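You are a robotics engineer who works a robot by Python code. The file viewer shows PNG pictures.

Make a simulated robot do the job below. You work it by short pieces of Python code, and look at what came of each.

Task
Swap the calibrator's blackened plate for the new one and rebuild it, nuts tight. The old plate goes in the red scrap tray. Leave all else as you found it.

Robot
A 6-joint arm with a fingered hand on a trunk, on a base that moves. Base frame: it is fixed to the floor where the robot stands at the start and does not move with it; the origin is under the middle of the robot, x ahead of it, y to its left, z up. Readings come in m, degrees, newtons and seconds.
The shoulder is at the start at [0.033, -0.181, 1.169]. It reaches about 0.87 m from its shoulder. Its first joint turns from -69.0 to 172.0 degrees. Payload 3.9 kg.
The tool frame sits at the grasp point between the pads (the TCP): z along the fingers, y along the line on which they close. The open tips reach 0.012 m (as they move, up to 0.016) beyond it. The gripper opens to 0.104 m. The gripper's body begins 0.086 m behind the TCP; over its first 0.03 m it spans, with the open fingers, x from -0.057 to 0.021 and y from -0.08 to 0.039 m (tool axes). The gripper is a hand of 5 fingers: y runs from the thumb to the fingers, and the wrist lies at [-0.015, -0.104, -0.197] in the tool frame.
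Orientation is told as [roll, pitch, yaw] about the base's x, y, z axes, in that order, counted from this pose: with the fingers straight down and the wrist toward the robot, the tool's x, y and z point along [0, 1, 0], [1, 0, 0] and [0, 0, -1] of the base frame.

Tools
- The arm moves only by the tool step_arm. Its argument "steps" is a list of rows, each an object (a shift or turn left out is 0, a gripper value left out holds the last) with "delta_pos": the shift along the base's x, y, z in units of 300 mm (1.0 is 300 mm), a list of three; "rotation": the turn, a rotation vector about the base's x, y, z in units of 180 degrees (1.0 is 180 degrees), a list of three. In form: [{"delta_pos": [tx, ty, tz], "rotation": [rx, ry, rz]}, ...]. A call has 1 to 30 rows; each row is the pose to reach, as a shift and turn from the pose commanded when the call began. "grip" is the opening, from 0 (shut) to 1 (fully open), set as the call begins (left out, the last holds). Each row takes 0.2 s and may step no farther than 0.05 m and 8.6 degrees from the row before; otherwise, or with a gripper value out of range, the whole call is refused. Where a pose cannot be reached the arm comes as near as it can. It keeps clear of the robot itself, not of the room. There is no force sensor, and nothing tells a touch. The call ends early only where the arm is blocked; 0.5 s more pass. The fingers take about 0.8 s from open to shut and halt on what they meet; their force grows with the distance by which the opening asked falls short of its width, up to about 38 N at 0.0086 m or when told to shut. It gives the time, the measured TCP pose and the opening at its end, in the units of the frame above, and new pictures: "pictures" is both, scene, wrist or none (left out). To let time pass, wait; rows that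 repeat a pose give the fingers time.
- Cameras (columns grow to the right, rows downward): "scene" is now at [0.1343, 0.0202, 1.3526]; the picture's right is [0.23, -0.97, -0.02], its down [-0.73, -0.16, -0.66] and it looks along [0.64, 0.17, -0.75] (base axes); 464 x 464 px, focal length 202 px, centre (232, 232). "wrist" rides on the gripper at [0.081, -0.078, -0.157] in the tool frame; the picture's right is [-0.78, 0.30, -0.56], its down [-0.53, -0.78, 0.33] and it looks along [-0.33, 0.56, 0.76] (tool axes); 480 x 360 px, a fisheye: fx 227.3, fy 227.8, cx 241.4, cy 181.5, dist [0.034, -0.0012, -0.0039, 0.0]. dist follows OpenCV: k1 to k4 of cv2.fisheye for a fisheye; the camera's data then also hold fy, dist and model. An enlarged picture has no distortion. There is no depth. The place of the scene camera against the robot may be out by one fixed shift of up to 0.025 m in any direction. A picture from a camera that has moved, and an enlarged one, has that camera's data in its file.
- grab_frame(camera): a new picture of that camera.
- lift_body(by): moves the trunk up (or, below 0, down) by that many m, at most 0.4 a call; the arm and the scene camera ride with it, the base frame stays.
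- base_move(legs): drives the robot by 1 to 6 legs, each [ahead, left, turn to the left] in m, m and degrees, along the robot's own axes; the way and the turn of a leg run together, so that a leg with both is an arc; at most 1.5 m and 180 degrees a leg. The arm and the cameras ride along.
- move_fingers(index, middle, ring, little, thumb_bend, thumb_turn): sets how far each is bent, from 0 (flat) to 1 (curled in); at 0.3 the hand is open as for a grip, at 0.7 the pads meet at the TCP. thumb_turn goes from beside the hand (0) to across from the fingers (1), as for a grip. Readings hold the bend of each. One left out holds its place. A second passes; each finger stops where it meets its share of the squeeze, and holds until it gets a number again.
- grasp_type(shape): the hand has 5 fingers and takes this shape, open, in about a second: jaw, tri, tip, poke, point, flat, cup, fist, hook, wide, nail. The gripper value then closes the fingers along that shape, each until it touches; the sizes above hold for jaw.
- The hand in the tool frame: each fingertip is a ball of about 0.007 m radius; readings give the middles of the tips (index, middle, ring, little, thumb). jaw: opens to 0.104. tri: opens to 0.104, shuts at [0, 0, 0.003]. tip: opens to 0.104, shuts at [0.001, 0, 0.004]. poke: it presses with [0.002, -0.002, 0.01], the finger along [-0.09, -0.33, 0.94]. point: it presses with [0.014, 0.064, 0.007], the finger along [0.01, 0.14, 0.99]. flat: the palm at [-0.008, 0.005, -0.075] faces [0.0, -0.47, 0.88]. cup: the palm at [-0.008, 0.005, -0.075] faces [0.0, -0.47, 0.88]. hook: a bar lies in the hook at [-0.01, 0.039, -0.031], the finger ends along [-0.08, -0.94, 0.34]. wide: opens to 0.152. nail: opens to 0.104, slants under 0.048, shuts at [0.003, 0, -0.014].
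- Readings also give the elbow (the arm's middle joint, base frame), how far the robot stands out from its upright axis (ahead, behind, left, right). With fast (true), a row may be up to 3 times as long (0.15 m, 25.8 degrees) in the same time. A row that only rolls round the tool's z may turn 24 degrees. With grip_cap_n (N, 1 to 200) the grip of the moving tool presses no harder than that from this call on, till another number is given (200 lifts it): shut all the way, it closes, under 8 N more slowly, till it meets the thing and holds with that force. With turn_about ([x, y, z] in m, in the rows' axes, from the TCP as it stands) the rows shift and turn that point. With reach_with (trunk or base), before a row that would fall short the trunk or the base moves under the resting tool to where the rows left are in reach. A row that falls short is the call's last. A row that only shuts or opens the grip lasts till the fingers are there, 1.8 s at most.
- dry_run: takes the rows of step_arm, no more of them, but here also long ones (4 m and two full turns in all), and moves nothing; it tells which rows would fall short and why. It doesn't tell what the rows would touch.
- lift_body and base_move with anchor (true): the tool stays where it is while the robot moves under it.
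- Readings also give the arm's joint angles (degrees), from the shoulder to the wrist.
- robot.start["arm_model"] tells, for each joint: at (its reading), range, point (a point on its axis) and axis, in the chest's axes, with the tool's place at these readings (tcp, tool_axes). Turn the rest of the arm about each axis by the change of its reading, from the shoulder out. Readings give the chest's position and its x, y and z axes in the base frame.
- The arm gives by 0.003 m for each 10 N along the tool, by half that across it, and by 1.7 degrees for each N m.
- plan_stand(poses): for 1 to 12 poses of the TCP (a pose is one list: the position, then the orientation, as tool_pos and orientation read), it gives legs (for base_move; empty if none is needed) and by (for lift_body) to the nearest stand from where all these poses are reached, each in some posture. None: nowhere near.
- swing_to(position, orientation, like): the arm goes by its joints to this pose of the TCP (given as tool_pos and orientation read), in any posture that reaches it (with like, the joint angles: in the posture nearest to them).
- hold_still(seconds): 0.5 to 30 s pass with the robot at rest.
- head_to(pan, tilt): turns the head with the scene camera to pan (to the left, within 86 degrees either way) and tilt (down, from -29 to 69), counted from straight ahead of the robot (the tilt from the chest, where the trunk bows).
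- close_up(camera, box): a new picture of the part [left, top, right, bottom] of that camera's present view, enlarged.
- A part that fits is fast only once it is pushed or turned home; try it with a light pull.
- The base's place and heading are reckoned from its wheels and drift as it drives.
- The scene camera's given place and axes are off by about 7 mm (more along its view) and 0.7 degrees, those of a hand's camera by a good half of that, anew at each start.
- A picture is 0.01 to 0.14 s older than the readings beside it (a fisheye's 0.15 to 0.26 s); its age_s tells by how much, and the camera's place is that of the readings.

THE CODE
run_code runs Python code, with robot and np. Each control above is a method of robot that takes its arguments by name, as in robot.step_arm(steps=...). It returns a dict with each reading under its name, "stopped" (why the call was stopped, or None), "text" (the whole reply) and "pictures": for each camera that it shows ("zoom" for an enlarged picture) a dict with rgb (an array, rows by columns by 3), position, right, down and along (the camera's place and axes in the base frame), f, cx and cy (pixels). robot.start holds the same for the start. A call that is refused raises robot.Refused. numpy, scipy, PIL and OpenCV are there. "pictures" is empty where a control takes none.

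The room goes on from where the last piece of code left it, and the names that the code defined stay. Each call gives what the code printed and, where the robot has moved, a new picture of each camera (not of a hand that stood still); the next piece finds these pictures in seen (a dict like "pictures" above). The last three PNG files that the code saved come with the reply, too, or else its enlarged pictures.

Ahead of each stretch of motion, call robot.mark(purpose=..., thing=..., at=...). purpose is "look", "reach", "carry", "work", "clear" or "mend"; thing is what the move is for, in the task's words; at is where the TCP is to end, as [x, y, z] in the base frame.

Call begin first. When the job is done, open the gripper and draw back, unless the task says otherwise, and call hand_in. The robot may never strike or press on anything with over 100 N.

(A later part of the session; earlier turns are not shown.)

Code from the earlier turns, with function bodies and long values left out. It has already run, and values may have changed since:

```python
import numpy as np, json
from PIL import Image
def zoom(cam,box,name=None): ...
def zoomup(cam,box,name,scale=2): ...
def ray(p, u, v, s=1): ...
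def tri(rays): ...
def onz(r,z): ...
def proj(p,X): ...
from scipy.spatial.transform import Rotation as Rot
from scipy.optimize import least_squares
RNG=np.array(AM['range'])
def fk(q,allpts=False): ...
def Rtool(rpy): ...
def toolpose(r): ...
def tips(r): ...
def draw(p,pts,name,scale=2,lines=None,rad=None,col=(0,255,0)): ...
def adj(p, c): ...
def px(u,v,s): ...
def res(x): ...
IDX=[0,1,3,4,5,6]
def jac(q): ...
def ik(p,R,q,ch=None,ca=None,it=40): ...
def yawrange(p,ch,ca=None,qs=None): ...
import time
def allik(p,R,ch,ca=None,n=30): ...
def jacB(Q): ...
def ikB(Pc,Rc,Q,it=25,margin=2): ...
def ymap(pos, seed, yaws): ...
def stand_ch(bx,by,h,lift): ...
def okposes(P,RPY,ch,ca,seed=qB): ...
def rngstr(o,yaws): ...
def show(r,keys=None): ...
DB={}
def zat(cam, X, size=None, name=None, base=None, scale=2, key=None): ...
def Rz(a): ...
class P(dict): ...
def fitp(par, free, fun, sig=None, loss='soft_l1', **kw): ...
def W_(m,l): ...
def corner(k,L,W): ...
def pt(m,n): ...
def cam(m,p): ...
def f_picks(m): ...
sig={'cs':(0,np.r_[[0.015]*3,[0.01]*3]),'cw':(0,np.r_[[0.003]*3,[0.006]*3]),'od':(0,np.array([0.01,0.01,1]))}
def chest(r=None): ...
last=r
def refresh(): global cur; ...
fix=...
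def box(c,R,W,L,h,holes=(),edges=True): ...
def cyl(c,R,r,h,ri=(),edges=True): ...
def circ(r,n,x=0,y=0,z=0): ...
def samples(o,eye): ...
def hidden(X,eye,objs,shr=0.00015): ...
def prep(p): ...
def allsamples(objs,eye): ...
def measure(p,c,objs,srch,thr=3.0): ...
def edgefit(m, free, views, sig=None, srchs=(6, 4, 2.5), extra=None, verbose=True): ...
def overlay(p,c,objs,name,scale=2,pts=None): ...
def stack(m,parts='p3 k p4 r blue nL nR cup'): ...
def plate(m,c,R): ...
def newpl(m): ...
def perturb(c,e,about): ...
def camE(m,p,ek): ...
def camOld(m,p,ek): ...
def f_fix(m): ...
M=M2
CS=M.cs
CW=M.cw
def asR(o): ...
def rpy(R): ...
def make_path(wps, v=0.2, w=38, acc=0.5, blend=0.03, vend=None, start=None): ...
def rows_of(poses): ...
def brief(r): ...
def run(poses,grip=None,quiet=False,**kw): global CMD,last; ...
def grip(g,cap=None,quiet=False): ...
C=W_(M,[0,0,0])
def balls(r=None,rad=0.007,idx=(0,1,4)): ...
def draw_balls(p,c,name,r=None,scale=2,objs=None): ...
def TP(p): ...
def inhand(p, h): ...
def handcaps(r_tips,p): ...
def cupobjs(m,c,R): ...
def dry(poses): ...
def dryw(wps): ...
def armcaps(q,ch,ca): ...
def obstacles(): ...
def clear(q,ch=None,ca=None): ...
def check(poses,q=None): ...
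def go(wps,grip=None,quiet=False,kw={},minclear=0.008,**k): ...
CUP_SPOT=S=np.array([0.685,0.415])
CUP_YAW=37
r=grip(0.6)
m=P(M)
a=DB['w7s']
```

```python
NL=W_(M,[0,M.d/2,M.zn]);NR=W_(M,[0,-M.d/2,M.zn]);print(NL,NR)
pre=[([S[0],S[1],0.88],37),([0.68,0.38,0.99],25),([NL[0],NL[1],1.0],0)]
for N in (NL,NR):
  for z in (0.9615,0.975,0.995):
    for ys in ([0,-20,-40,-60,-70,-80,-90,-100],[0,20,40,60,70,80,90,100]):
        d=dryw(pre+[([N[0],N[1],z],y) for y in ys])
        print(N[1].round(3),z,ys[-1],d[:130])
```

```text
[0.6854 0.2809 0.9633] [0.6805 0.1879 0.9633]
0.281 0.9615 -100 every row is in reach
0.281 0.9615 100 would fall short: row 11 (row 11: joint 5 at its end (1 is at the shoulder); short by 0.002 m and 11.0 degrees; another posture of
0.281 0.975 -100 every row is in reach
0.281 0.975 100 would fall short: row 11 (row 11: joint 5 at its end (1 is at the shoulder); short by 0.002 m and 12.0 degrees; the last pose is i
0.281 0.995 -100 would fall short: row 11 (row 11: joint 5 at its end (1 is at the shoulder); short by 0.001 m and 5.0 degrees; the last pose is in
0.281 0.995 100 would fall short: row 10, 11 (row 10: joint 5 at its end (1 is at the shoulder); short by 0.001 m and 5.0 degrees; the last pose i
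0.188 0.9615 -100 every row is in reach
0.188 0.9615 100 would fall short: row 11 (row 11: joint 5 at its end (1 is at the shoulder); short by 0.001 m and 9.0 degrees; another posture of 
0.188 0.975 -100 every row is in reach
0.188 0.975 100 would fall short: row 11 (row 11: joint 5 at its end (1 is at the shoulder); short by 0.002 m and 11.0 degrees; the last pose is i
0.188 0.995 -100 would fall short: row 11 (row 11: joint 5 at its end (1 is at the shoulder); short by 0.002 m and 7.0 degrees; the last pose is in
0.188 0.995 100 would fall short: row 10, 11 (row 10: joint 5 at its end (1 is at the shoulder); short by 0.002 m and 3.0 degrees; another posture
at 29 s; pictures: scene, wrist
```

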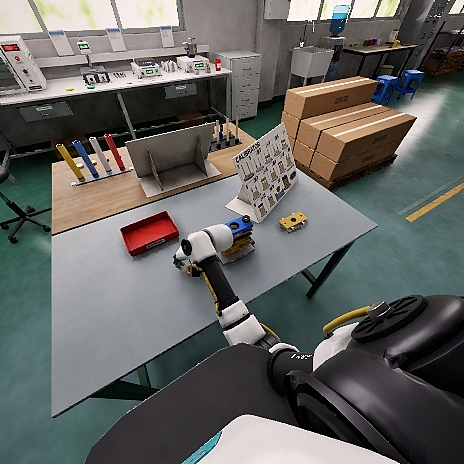

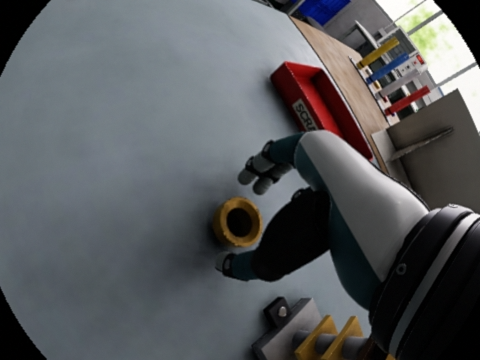

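```python
def settle():
    global last
    last=robot.hold_still(seconds=0.5);return last
robot.mark(purpose='reach',thing='left nut',at=[NL[0],NL[1],0.9615])
w=[([S[0],S[1],0.90],37),([0.685,0.37,1.0],22),([NL[0],NL[1],0.998],-25),([NL[0],NL[1],0.982],-92)]
print(check(make_path(w,blend=[0.04,0.04,0.008],w=41)))
r=go(w,blend=[0.04,0.04,0.008],w=41)
time.sleep(1.0)
refresh()
a=zat('wrist',[C[0],C[1]+0.01,0.93],size=170,key='w9');overlay(a,cam(M,a),stack(M,'p3 k p4 r blue nL nR')+handcaps(last['fingertips'],a),'z1')
a=zat('scene',[C[0],C[1],0.92],key='s9');draw_balls(a,cam(M,a),'z2',objs=stack(M,'p3 k p4 r blue nL nR'))
print(DB['w9']['position'],r['tool_pos'])
```

```text
{'margin': 2.0, 'maxstep': 7.5, 'n': 21, 'q': [31.0, -10.0, 0.0, 88.0, -51.0, -113.0, 73.0], 'stack': (0.028, 'flange'), 'table': (0.078, 'palm'), 'card': (0.167, 'palm')}
t 33.4 pos [0.6853, 0.28, 0.9829] rpy [0.3, -0.2, -91.9] w 0.0637 q [30.5, -10.9, 0.0, 88.8, -51.9, -112.9, 72.8] stopped None
[0.7672 0.3545 1.1402] [0.6853, 0.28, 0.9829]
at 33 s; pictures: scene, wrist, z1.png, z2.png
```

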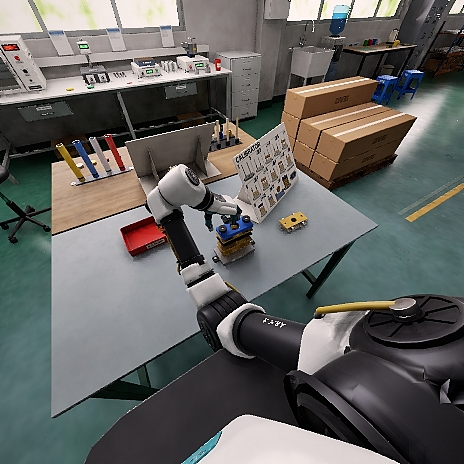

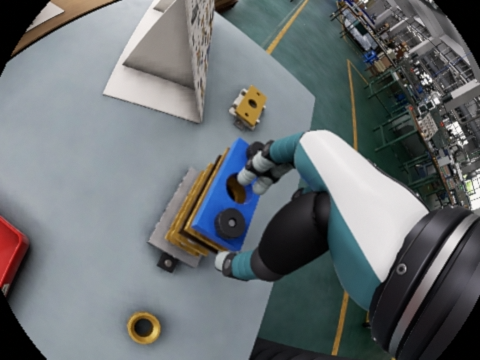

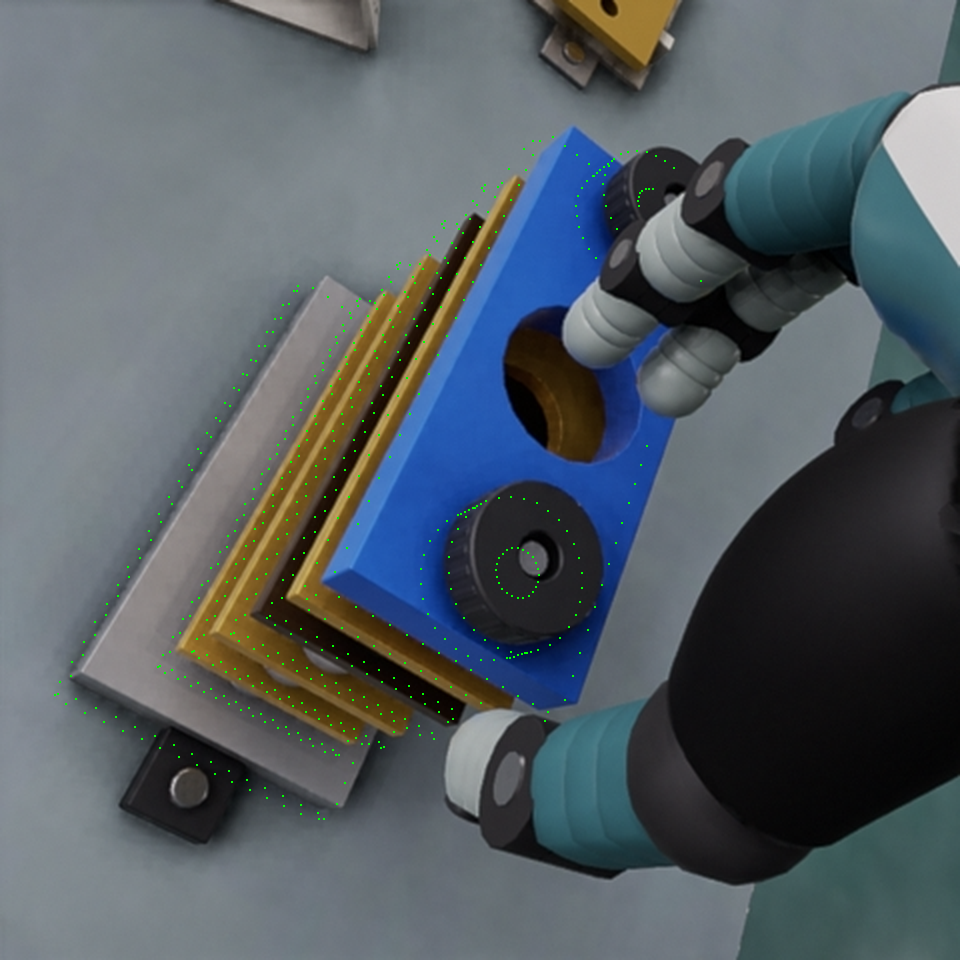

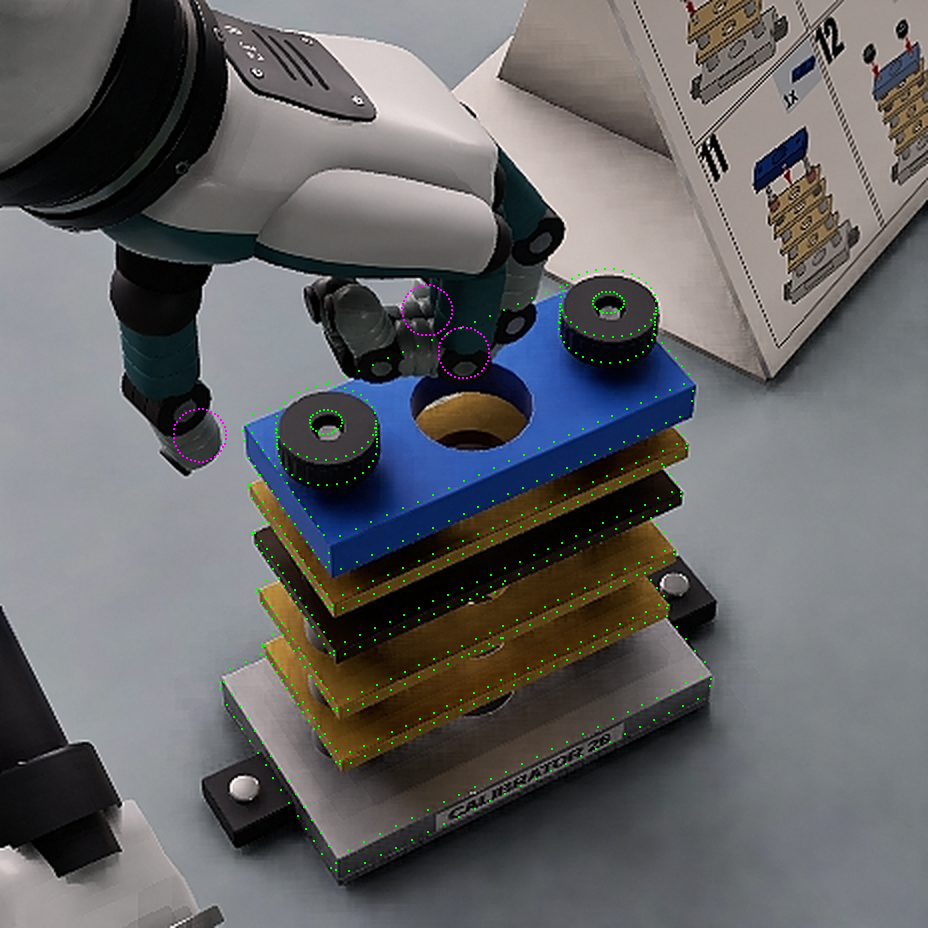

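```python
def pnp(p,c0,objs,srchs=(8,5,3,2),about=None,prior=None,verbose=False):
    about=np.mean([o['c'] for o in objs if o['k']!='cap'],0) if about is None else about
    caps=[o for o in objs if o['k']=='cap'];e=np.zeros(6);prior=np.r_[[0.004]*3,[0.01]*3] if prior is None else prior
    for srch in srchs:
        c=perturb(c0,e,about);idx,uv,n,w=measure(p,c,objs,srch);X=allsamples(objs,np.array(c['position']))[0][idx]
        f=lambda e:np.r_[((proj(perturb(c0,e,about),X)-uv)*n).sum(1)*w/max(0.5,srch/5),e/prior]
        s=least_squares(f,e,loss='cauchy',x_scale=0.001);e=s.x
    if verbose: print('pnp n',len(idx),'med %.2f'%(0.5*np.median(np.abs(s.fun))),'shift mm',(e[:3]*1000).round(2),'deg',np.degrees(e[3:]).round(2))
    return perturb(c0,e,about),X
def pnp_picks(c0,X,uv):
    about=X.mean(0);s=least_squares(lambda e:np.r_[(proj(perturb(c0,e,about),X)-uv).ravel(),e/0.01],np.zeros(6),loss='soft_l1',x_scale=0.001)
    return perturb(c0,s.x,about)
NOCUP='p3 k p4 r blue nL nR'
PK={'w9':dict(blue_BR=(573,126),blue_BL=(353,569),blue_FL=(577,702),blue0_BL=(322,582),nut_L=(539,556),base_BL=(81,671),base_BR=(328,276),base_FL=(342,807),p4_BL=(299,593),p4_BR=(517,176),p3_BR=(475,213),p2_BR=(430,254),p1_BL=(187,645),p1_BR=(389,292)),
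'w6':dict(blue_FL=(500,374),blue_FR=(843,859),blue0_FL=(440,370),blue0_BL=(529,185),blue0_FR=(770,830),p4_FL=(391,367),p4_FR=(706,805),p3_FR=(609,766),p2_FL=(236,354),p2_FR=(506,724),p1_FL=(170,350),p1_FR=(419,689),base_FL=(59,355),base_FR=(341,733)),
'w7s':dict(base_BL=(347,343),base_FL=(78,683),p1_BL=(467,471),p1_FL=(306,740),p2_BL=(640,508),p2_FL=(494,832))}
DB['w6']['mask']=[[(0,0),(960,0),(960,870),(840,740),(800,560),(650,430),(570,290),(530,180),(270,315),(100,270),(0,200)]]
DB['w7s']['mask']=[[(0,0),(960,0),(960,900),(780,680),(730,490),(520,280),(420,70),(130,210),(0,160)]]
DB['w9']['mask']=[[(555,330),(640,210),(740,130),(960,60),(960,900),(560,890),(440,800),(445,720),(500,700),(660,690),(700,430),(640,420)]]
DB['w3']['mask']=[[(420,540),(590,520),(650,400),(800,280),(960,280),(960,680),(420,680)]]
DB['w4']['mask']=[[(380,540),(570,540),(640,420),(430,300),(480,180),(800,0),(960,0),(960,760),(400,700)]]
DB['w5']['mask']=[[(455,400),(480,310),(560,220),(700,30),(960,0),(960,700),(660,690),(500,600)]]
VP={}   # view -> (model points, their pixels): the picture reduced to a few exact points
MREF=P(M)
def reduce_view(k,parts,picks_=None,c0=None,srchs=(5,3,2)):
    p=DB[k];c=c0 or cam(M,p)
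    if picks_: c=pnp_picks(c,np.array([pt(M,n) for n in picks_]),np.array(list(picks_.values()))/2)
    c,X=pnp(p,c,stack(M,parts),srchs,verbose=True,prior=np.r_[[0.01]*3,[0.03]*3])
    X=X[np.linspace(0,len(X)-1,14).astype(int)]
    VP[k]=((X-W_(M,[0,0,0]))@Rz(M.yaw),proj(c,X));return c
ALL='p3 k p4 r blue nL nR cup'
for k,parts in (('s1',ALL),('w1',ALL),('w2',ALL),('w3',ALL),('w4',NOCUP),('w5',NOCUP),('w6',NOCUP),('w7s',NOCUP),('w9',NOCUP),('s9',NOCUP)):
    print(k,end=' ');c=reduce_view(k,parts,PK.get(k))
G=P(cx=M.cx,cy=M.cy,zt=M.zt,yaw=M.yaw,sc=1.,cs=M.cs.copy(),cw=M.cw.copy(),tilt=np.zeros(2))
def globalfit(keys,G,show=True):
    G=P(G);sg={'cs':sig['cs'],'cw':(0,np.r_[[0.004]*3,[0.006]*3]),'tilt':(0,0.001)}
    for k in keys: G['e'+k]=np.zeros(6);sg['e'+k]=(0,np.r_[[0.0007]*3,[0.0015]*3])
    def f(g):
        r=[];Rm=Rot.from_rotvec(np.r_[g.tilt,0]).as_matrix()@Rz(g.yaw)
        for k in keys:
            X,uv=VP[k];r.append((proj(camE(g,DB[k],'e'+k),g.sc*X@Rm.T+[g.cx,g.cy,g.zt])-uv).ravel()/0.3)
        r.append(np.concatenate([(proj(cam(g,p),X)[0]-uv)/6 for ci,p,uv,X in fix]))
        return np.concatenate(r)
    g,s=fitp(G,list(G.keys()),f,sg)
    if show:
        print('cost',s.cost,{k:np.round(g[k],4) for k in('cx','cy','zt','yaw','sc','cs','cw','tilt')})
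        for k in keys: print('  ',k,(g['e'+k][:3]*1000).round(1),np.degrees(g['e'+k][3:]).round(2))
    return P({k:g[k] for k in('cx','cy','zt','yaw','sc','cs','cw','tilt')})
g=globalfit(list(VP),G)
```

```text
s1 pnp n 795 med 0.15 shift mm [0.14 0.51 2.25] deg [-0.02 -0.    0.01]
w1 pnp n 768 med 0.30 shift mm [-0.43  0.26  2.36] deg [-0.17  0.08  0.03]
w2 pnp n 732 med 0.36 shift mm [ 0.17 -0.26 -0.39] deg [ 0.04 -0.06 -0.03]
w3 pnp n 586 med 0.33 shift mm [-0.94  0.07  0.01] deg [ 0.15  0.07 -0.08]
w4 pnp n 463 med 0.36 shift mm [ 0.04 -0.03 -0.38] deg [-0.   -0.07 -0.06]
w5 pnp n 566 med 0.37 shift mm [-0.02 -0.17 -1.55] deg [ 0.1 -0.1 -0. ]
w6 pnp n 446 med 0.27 shift mm [ 0.28 -0.06 -0.01] deg [-0.08 -0.08 -0.16]
w7s pnp n 158 med 0.29 shift mm [ 1.06 -1.33 -1.23] deg [ 0.26 -0.16  0.38]
w9 pnp n 617 med 0.50 shift mm [-0.48 -0.68 -0.86] deg [-0.03 -0.02  0.02]
s9 pnp n 709 med 0.15 shift mm [0.22 0.41 2.24] deg [-0.02  0.    0.01]
cost 51.05138689560999 {'cx': np.float64(0.6802), 'cy': np.float64(0.2331), 'zt': np.float64(0.8024), 'yaw': np.float64(-2.452), 'sc': np.float64(0.9943), 'cs': array([ 0.0022,  0.0139,  0.0142, -0.0086, -0.0043, -0.0012]), 'cw': array([-0.0026,  0.005 ,  0.0007, -0.0025, -0.0006,  0.0027]), 'tilt': array([-0.0015,  0.0003])}
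   s1 [ 0.2 -0.1  0.2] [-0.03 -0.    0.02]
   w1 [-0.2  0.2  1. ] [-0.18  0.07  0.04]
   w2 [-0.1 -0.2 -0.7] [ 0.01 -0.07 -0.02]
   w3 [-1.   0.   0.1] [ 0.11  0.04 -0.05]
   w4 [-0.2  0.  -0.2] [-0.02 -0.08 -0.04]
   w5 [-0.3 -0.2 -1.6] [ 0.06 -0.1   0.  ]
   w6 [ 0.4 -0.5  2.3] [-0.2   0.12 -0.38]
   w7s [0.5 1.4 0.3] [ 0.05 -0.08  0.07]
   w9 [ 0.3  0.3 -1.6] [ 0.07 -0.02  1.58]
   s9 [ 0.2 -0.2  0.2] [-0.03 -0.    0.02]
at 33 s; pictures: none, as the robot has not moved
```

```python
def redo(k0,k):
    p=DB[k0];r=robot.close_up(camera=p['cam'],box=p['box']) if 'box' in p else None
refresh();a=zat('wrist',[C[0],C[1]+0.01,0.93],size=170,key='w9b');print(a['position'],a['right'],a['age_s'])
brief(settle());print(last['fingertips'],last['chest position'],last['chest axes'])
refresh();a=zat('wrist',[C[0],C[1]+0.01,0.93],size=170,key='w9c');print(a['position'],a['right'],a['age_s']);print(DB['w9']['position'],DB['w9']['right'])
for k in('w9b','w9c'):
    DB[k]['mask']=DB['w9']['mask'];print(k,np.abs(DB[k]['rgb'].astype(int)-DB['w9']['rgb']).mean());c=reduce_view(k,NOCUP,PK['w9'])
g=globalfit([k for k in VP if k not in('w9','w9b')],G)
Image.fromarray(np.abs(DB['w9c']['rgb'].astype(int)-DB['w9']['rgb']).clip(0,85).astype(np.uint8)*3).resize((960,960)).save('z2.png')
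```

```text
[0.7672 0.3545 1.1402] [-0.7875 -0.2667  0.5556] 0.195
t 33.9 pos [0.6853, 0.2801, 0.9829] rpy [0.2, -0.1, -91.7] w 0.0637 q [30.5, -10.9, 0.0, 88.8, -51.8, -112.9, 72.7] stopped None
[[0.0091, 0.0373, 0.0038], [-0.0094, 0.038, 0.0047], [-0.0255, -0.0073, -0.0551], [-0.0362, -0.0081, -0.0621], [0.0001, -0.0388, 0.0032]] [0.1861, 0.5515, 1.2926] [[0.9998, -0.0161, -0.0124], [0.0161, 0.9999, 0.0017], [0.0124, -0.0019, 0.9999]]
[0.7672 0.3546 1.1401] [-0.7865 -0.2688  0.5561] 0.174
[0.7672 0.3545 1.1402] [-0.7875 -0.2667  0.5556]
w9b 4.211737557870371
pnp n 617 med 0.50 shift mm [-0.49 -0.69 -0.86] deg [-0.04 -0.01  0.02]
w9c 23.33697193287037
pnp n 631 med 0.42 shift mm [-1.79 -0.61 -0.64] deg [-0.01 -0.22 -1.47]
cost 34.112832141188576 {'cx': np.float64(0.6803), 'cy': np.float64(0.2332), 'zt': np.float64(0.802), 'yaw': np.float64(-2.4761), 'sc': np.float64(0.9949), 'cs': array([ 0.0022,  0.0133,  0.0142, -0.0096, -0.0044, -0.0005]), 'cw': array([-0.0024,  0.0048,  0.0009, -0.0028, -0.0016,  0.0038]), 'tilt': array([-0.0006,  0.0009])}
   s1 [ 0.2 -0.1  0.2] [-0.03 -0.    0.02]
   w1 [-0.2  0.1  1.2] [-0.2   0.07  0.05]
   w2 [-0.1 -0.2 -0.7] [-0.01 -0.06 -0.  ]
   w3 [-1.1  0.1  0.1] [ 0.09  0.05 -0.04]
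   w4 [-0.2  0.1 -0.3] [-0.04 -0.07 -0.03]
   w5 [-0.3 -0.2 -1.6] [ 0.04 -0.09  0.02]
   w6 [ 0.4 -0.4  2.4] [-0.21  0.11 -0.36]
   w7s [0.5 1.5 0.3] [ 0.06 -0.11  0.08]
   s9 [ 0.2 -0.2  0.2] [-0.03 -0.    0.02]
   w9c [ 0.3  0.3 -1.2] [ 0.06 -0.15  0.02]
at 34 s; pictures: scene, wrist, z2.png
```

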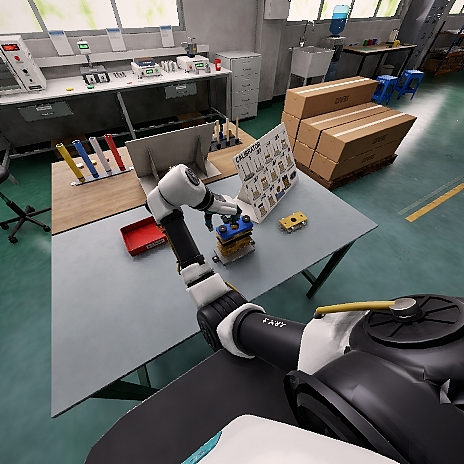

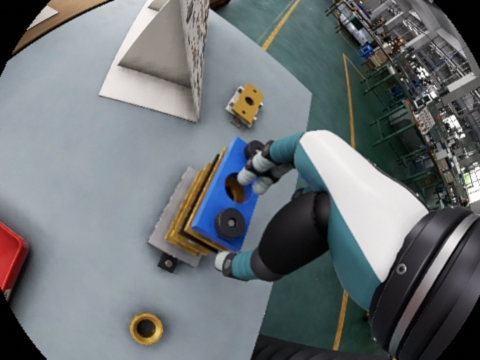

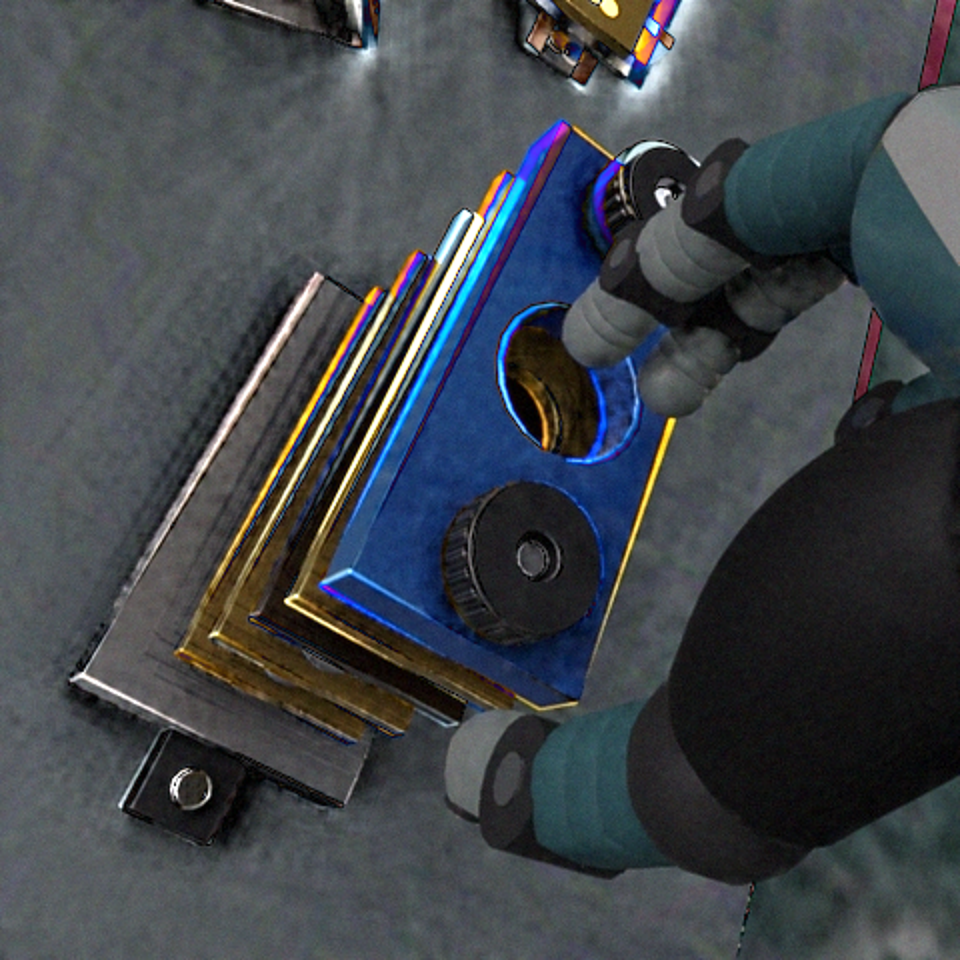

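```python
for k in('w3','w5','w6','w7s','w9','w9b'): VP.pop(k,None)
G=globalfit(list(VP),G)
DIM=['Lb','Wb','hb','L','W','t','z1','z2','z3','z4','zb','tb','d','zn','zc','ds','hs','nz','rn','hn','rni','rc','rci','rh','rH']
def apply_global(G):
    global CS,CW,C,NL,NR
    for k in DIM: M[k]=MREF[k]*G.sc
    M.update(cx=G.cx,cy=G.cy,zt=G.zt,yaw=G.yaw,cs=G.cs.copy(),cw=G.cw.copy());CS=M.cs;CW=M.cw
    C=W_(M,[0,0,0]);NL=W_(M,[0,M.d/2,M.zn]);NR=W_(M,[0,-M.d/2,M.zn]);print('C',C,'NL',NL,'NR',NR)
def reduce_view(k,parts,picks_=None,c0=None,srchs=(8,5,3,2),extra=[]):
    p=DB[k];c=c0 or cam(M,p)
    if picks_: c=pnp_picks(c,np.array([pt(M,n) for n in picks_]),np.array(list(picks_.values()))/2)
    c,X=pnp(p,c,stack(M,parts)+extra,srchs,verbose=True,prior=np.r_[[0.004]*3,[0.01]*3])
    X=X[np.linspace(0,len(X)-1,14).astype(int)]
    VP[k]=((X-W_(M,[0,0,0]))@Rz(M.yaw)/G.sc,proj(c,X));return c
apply_global(G)
a=DB['w9c'];draw_balls(a,cam(M,a),'z1',objs=stack(M,NOCUP))
```

```text
cost 16.53155344420257 {'cx': np.float64(0.6802), 'cy': np.float64(0.2337), 'zt': np.float64(0.8036), 'yaw': np.float64(-2.7816), 'sc': np.float64(0.993), 'cs': array([-0.    ,  0.0124,  0.0142, -0.0098, -0.0015,  0.0037]), 'cw': array([-0.0024,  0.0039,  0.0004, -0.0055, -0.    ,  0.0077]), 'tilt': array([0.0001, 0.0006])}
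   s1 [ 0.2 -0.1  0.1] [-0.02 -0.01  0.02]
   w1 [0.1 0.2 1.2] [-0.17  0.06  0.04]
   w2 [-0.2 -0.3 -0.5] [ 0.02 -0.07 -0.02]
   w4 [-0.3 -0.   0.1] [-0.02 -0.08 -0.05]
   s9 [ 0.2 -0.2  0.1] [-0.02 -0.01  0.01]
   w9c [-0.1  0.5 -0.8] [ 0.1  -0.16  0.  ]
C [0.6802 0.2337 0.8036] NL [0.6824 0.2798 0.9644] NR [0.6779 0.1875 0.9644]
at 34 s; pictures: z1.png
```

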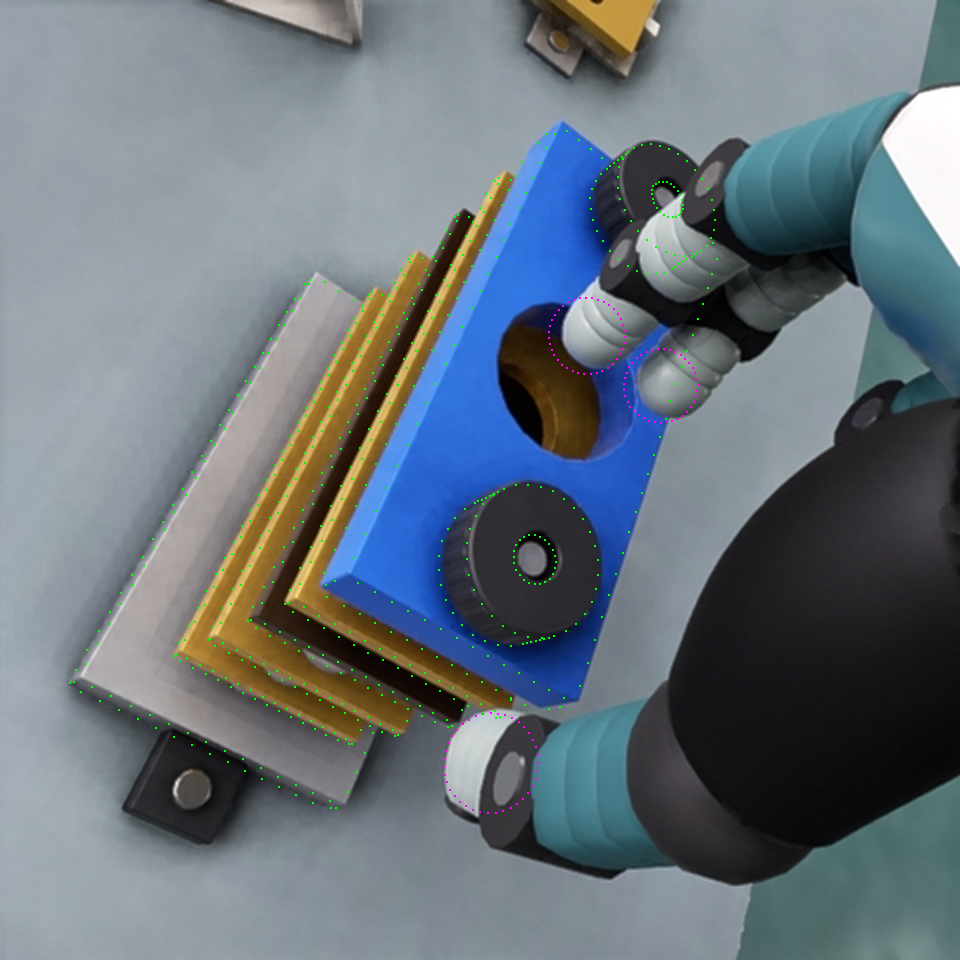

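```python
robot.mark(purpose='reach',thing='left nut',at=[NL[0],NL[1],0.962])
r=go([([NL[0],NL[1],0.975],-92,0.08),([NL[0],NL[1],0.9615],-92,0.06)],grip=0.42)
r=grip(0,cap=30)
refresh()
a=zat('wrist',NL-[0,0,0.015],size=170,key='w10');draw_balls(a,cam(M,a),'z1',objs=stack(M,NOCUP)+handcaps(last['fingertips'],a))
a=zat('scene',NL,key='s10');draw_balls(a,cam(M,a),'z2')
```

```text
t 35.0 pos [0.6813, 0.2787, 0.9606] rpy [0.2, -0.1, -91.7] w 0.0418 q [28.2, -10.6, 0.0, 88.2, -50.8, -110.8, 74.8] stopped None
t 37.0 pos [0.6802, 0.2797, 0.9602] rpy [0.1, -0.1, -91.9] w 0.0154 q [28.1, -10.7, 0.0, 88.2, -50.9, -110.9, 74.9] stopped None
   tips [[0.0124, 0.0144, 0.0036], [-0.0064, 0.0147, 0.003], [-0.0252, -0.007, -0.0612], [-0.036, -0.0086, -0.0673], [-0.0014, -0.0174, 0.0035]] bend [0.64, 0.65, 0.99, 1.0, 0.62, 1.0]
at 37 s; pictures: scene, wrist, z1.png, z2.png
```

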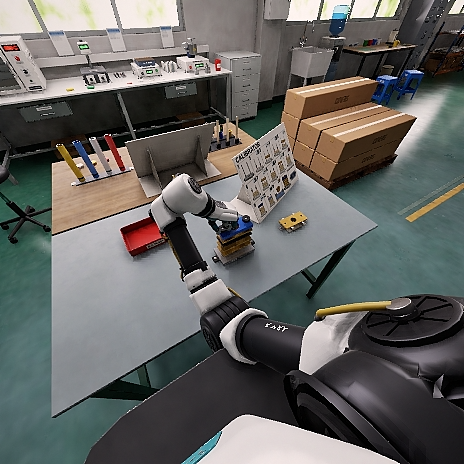

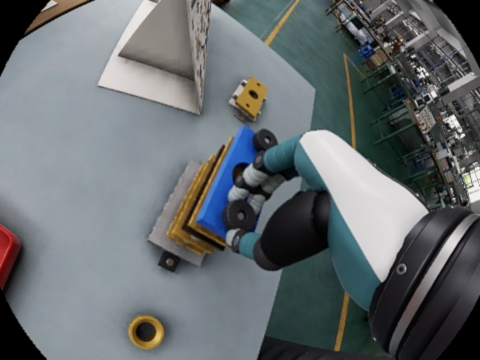

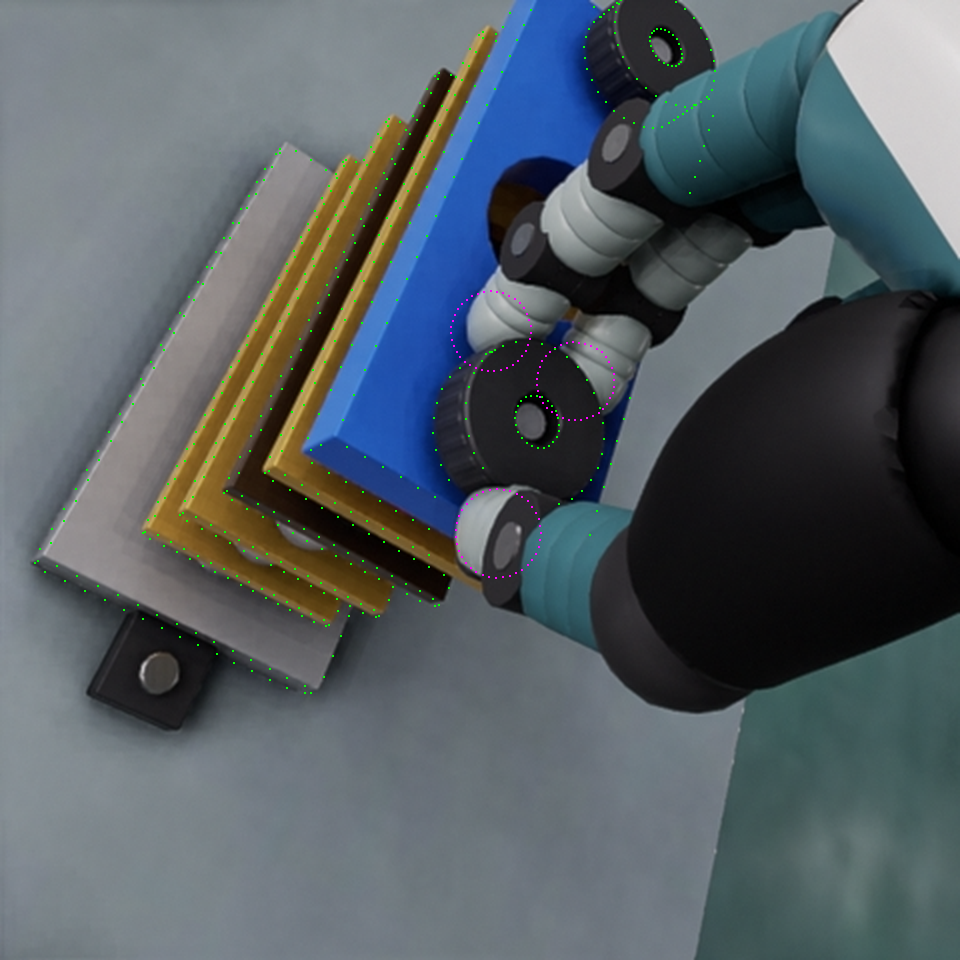

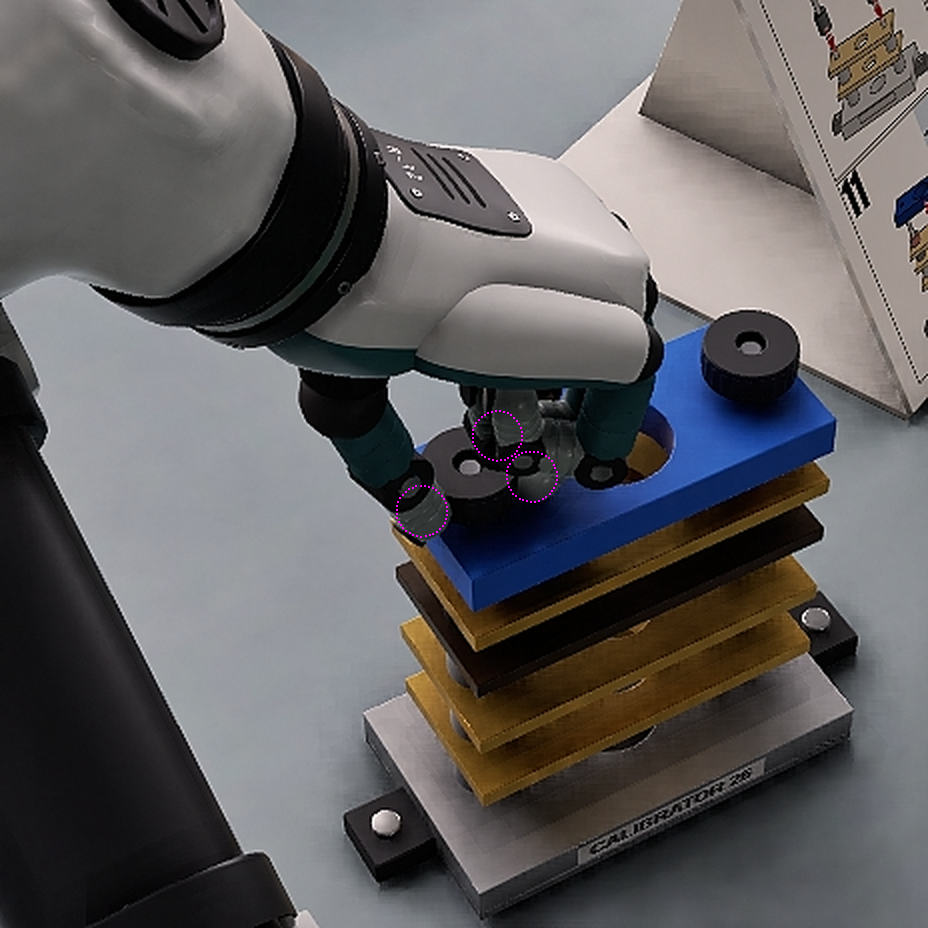

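```python
DB['w10']['mask']=[[(440,400),(470,300),(540,200),(620,100),(830,0),(960,0),(960,720),(640,720),(480,600),(455,520)]]
c=reduce_view('w10',NOCUP)
robot.mark(purpose='work',thing='left nut (unscrew)',at=[NL[0],NL[1],0.9622])
r=go([([NL[0],NL[1],0.9622],80)],w=41);print(r['fingertips'])
r=settle();brief(r)
refresh()
a=zat('wrist',NL-[0,0,0.015],size=170,key='w11');draw_balls(a,cam(M,a),'z1',objs=stack(M,NOCUP)+handcaps(last['fingertips'],a))
a=zat('wrist',NL,size=80,key='w11n',name='z3')
a=zat('scene',NL,key='s11');draw_balls(a,cam(M,a),'z2')
```

```text
pnp n 533 med 0.43 shift mm [-0.18  0.69  0.17] deg [0.08 0.05 0.  ]
t 41.9 pos [0.6852, 0.2784, 0.9612] rpy [-0.1, -0.5, 79.7] w 0.0153 q [29.0, 25.9, 0.0, 96.7, 66.4, -109.4, -59.0] stopped None
[[0.0094, 0.0169, 0.0043], [-0.0113, 0.012, 0.0032], [-0.0254, -0.0038, -0.0659], [-0.0375, -0.0057, -0.0706], [-0.0002, -0.017, 0.0023]]
t 42.4 pos [0.6851, 0.2784, 0.9613] rpy [-0.1, -0.5, 79.7] w 0.0153 q [29.0, 25.9, 0.0, 96.7, 66.4, -109.5, -59.0] stopped None
at 42 s; pictures: scene, wrist, z1.png, z3.png, z2.png
```

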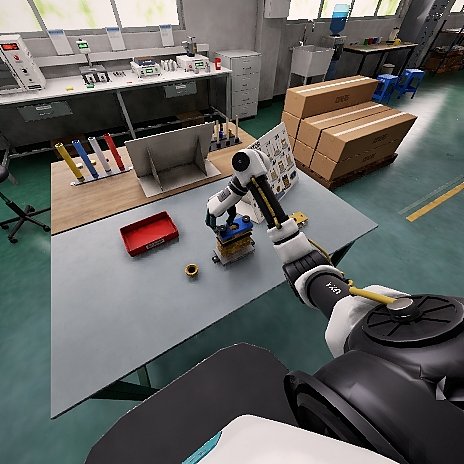

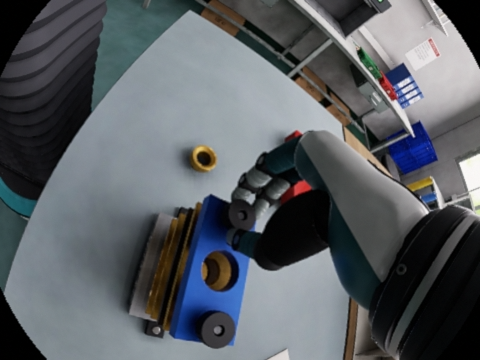

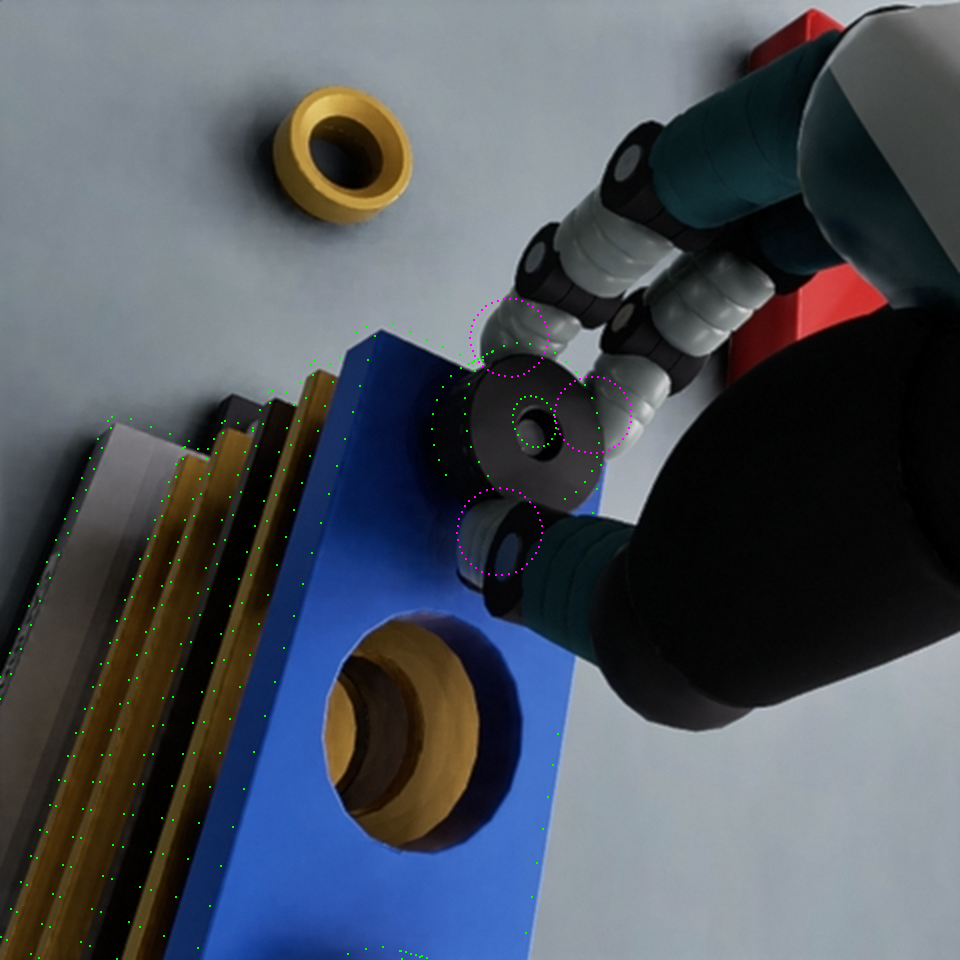

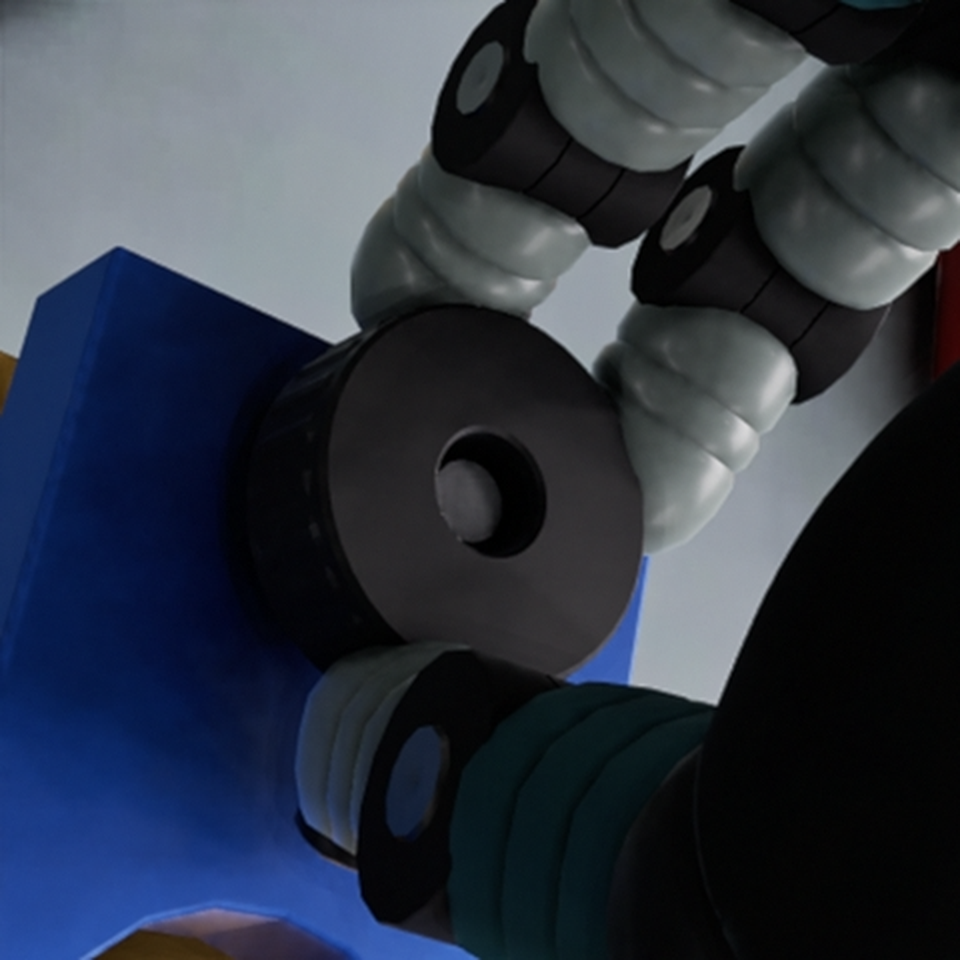

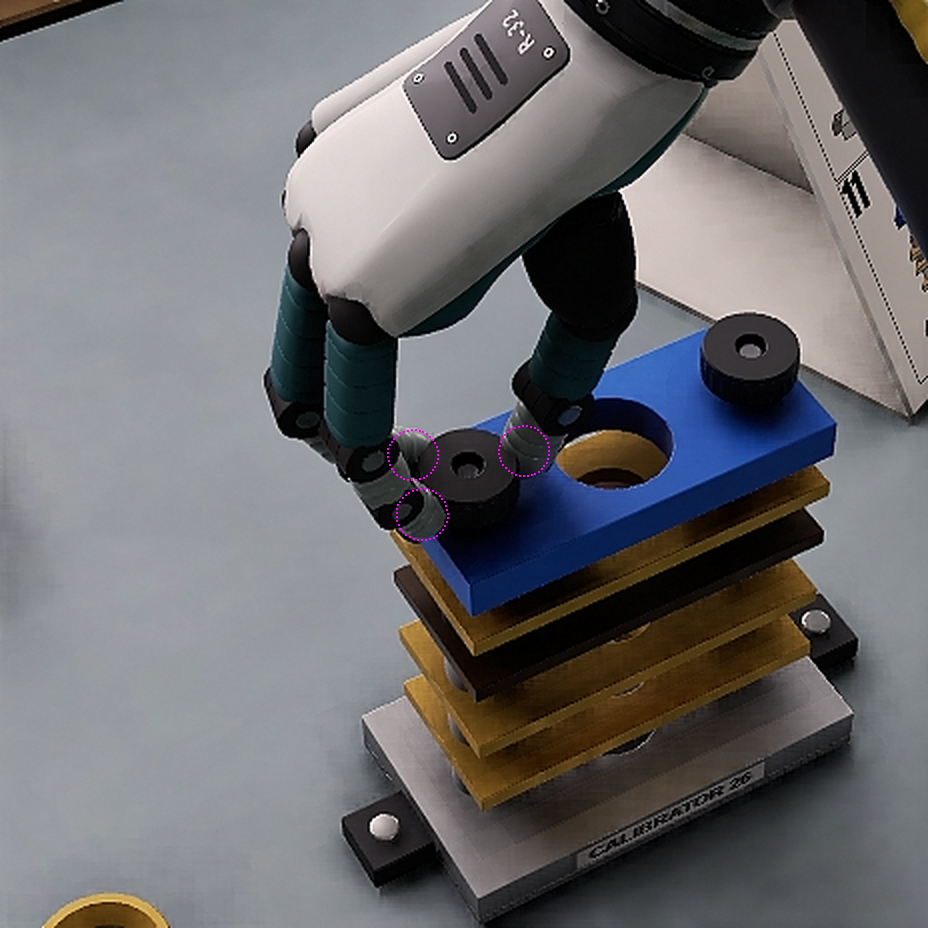

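```python
for k,p in DB.items():
    if p['cam']=='wrist':
        t,R=TP(p);print(k,R.T@(p['position']-t),R.T@p['right'],R.T@p['along'])
DB['w11']['mask']=[[(440,400),(470,300),(540,200),(620,100),(830,0),(960,0),(960,740),(640,740),(480,620),(455,520)]]
c=pnp_picks(cam(M,DB['w11']),np.array([pt(M,n) for n in('blue_FL','blue0_FL','base_FL','p4_FL','p3_FL')]),np.array([(381,329),(346,351),(117,423),(320,369),(277,399)])/2)
c=reduce_view('w11',NOCUP.replace('nL',''),c0=c,srchs=(4,3,2))
G2=globalfit(list(VP),G)
def rezoom(c,p0,p):
    q=dict(c);q.update(f=p['f'],cx=p['cx'],cy=p['cy']);return q
def nutfit(p,c,s,z0,caps=[],name=None,rod=True):
    m=P(M);m.update(nzz=z0,nxy=np.zeros(2),zr=M.get('zr',M.zn-0.002),rr=0.0029)
    def f(m):
        o=[cyl(W_(m,[m.nxy[0],s*m.d/2+m.nxy[1],m.nzz]),Rz(0),m.rn,m.hn,(m.rni,))]
        return c,o+caps
    m=edgefit(m,['nzz','nxy'],[(p,f)],{'nxy':(0,0.0001)},srchs=(10,5,3))
    if name: overlay(p,*f(m),name)
    return m
m=nutfit(DB['w11n'],rezoom(c,DB['w11'],DB['w11n']),1,M.zn+0.001,handcaps(last['fingertips'],DB['w11n']),'z1');print('rise',m.nzz-M.zn,m.nxy)
for k in('s10','s11'):
    c2,_=pnp(DB[k],cam(M,DB[k]),stack(M,'p3 k p4 r blue nR'),verbose=True)
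    m=nutfit(DB[k],c2,1,M.zn+0.0005,[],'z2');print(k,'rise',m.nzz-M.zn,m.nxy)
```

```text
w1 [ 0.0817 -0.0784 -0.1572] [-0.7801  0.2932 -0.5527] [-0.3313  0.5558  0.7624]
w2 [ 0.0812 -0.0777 -0.1586] [-0.7765  0.2968 -0.5558] [-0.3337  0.5545  0.7624]
w2n [ 0.0812 -0.0777 -0.1586] [-0.7765  0.2968 -0.5558] [-0.3337  0.5545  0.7624]
w3 [ 0.0809 -0.0762 -0.1575] [-0.7756  0.2973 -0.5569] [-0.3331  0.5566  0.7612]
w4 [ 0.0787 -0.0778 -0.1572] [-0.7769  0.2999 -0.5536] [-0.3306  0.5542  0.7641]
w5 [ 0.0805 -0.0771 -0.1581] [-0.7759  0.2995 -0.5551] [-0.3322  0.5541  0.7632]
w6 [ 0.0812 -0.0783 -0.1584] [-0.7769  0.296  -0.5557] [-0.3326  0.5564  0.7614]
w7 [ 0.0814 -0.0785 -0.1579] [-0.7759  0.2961 -0.557 ] [-0.3333  0.5573  0.7605]
w7s [ 0.0814 -0.0785 -0.1579] [-0.7759  0.2961 -0.557 ] [-0.3333  0.5573  0.7605]
w8 [ 0.0802 -0.0788 -0.1573] [-0.7759  0.2959 -0.5573] [-0.3341  0.5565  0.7608]
w9 [ 0.0802 -0.0766 -0.1572] [-0.7753  0.2946 -0.5586] [-0.3363  0.5562  0.76  ]
w9b [ 0.0802 -0.0766 -0.1572] [-0.7753  0.2946 -0.5586] [-0.3363  0.5562  0.76  ]
w9c [ 0.0802 -0.0766 -0.1571] [-0.7762  0.293  -0.5583] [-0.3366  0.5562  0.7599]
w10 [ 0.0807 -0.0765 -0.157 ] [-0.7765  0.2947 -0.5569] [-0.3344  0.5564  0.7607]
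w11 [ 0.0815 -0.0795 -0.1587] [-0.775   0.2964 -0.5581] [-0.335   0.5559  0.7608]
w11n [ 0.0815 -0.0795 -0.1587] [-0.775   0.2964 -0.5581] [-0.335   0.5559  0.7608]
pnp n 257 med 0.23 shift mm [ 0.34  0.2  -0.15] deg [-0.2  -0.23 -0.15]
cost 20.52768696653197 {'cx': np.float64(0.6802), 'cy': np.float64(0.2331), 'zt': np.float64(0.8036), 'yaw': np.float64(-2.8313), 'sc': np.float64(0.9925), 'cs': array([-0.0002,  0.0123,  0.0148, -0.0097, -0.0006,  0.0041]), 'cw': array([-0.0025,  0.0035,  0.001 , -0.0067,  0.0008,  0.008 ]), 'tilt': array([-0.0004,  0.0007])}
   s1 [ 0.2 -0.1  0.1] [-0.02 -0.01  0.02]
   w1 [ 0.  -0.   1.2] [-0.15  0.04  0.05]
   w2 [-0.4 -0.7 -0.4] [ 0.04 -0.09 -0.01]
   w4 [-0.5 -0.4  0.2] [ 0.   -0.09 -0.03]
   s9 [ 0.3 -0.2  0.1] [-0.02 -0.01  0.01]
   w9c [ 0.2  0.2 -0.7] [ 0.05 -0.2   0.01]
   w10 [0.2 0.4 0.3] [0.03 0.04 0.02]
   w11 [-0.1  1.5 -0.7] [-0.01 -0.01 -0.11]
edges [66] median px 0.62
rise 0.0007325354970914577 [ 0.     -0.0001]
pnp n 621 med 0.14 shift mm [ 0.35 -0.23  0.17] deg [ 0.01 -0.01  0.04]
edges [80] median px 0.30
s10 rise 0.0002431602911700248 [0.     0.0003]
pnp n 630 med 0.15 shift mm [ 0.37 -0.27  0.31] deg [-0.05 -0.02  0.01]
edges [83] median px 0.37
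s11 rise 0.0006636496818710202 [-0.     -0.0001]
at 42 s; pictures: z1.png, z2.png
```

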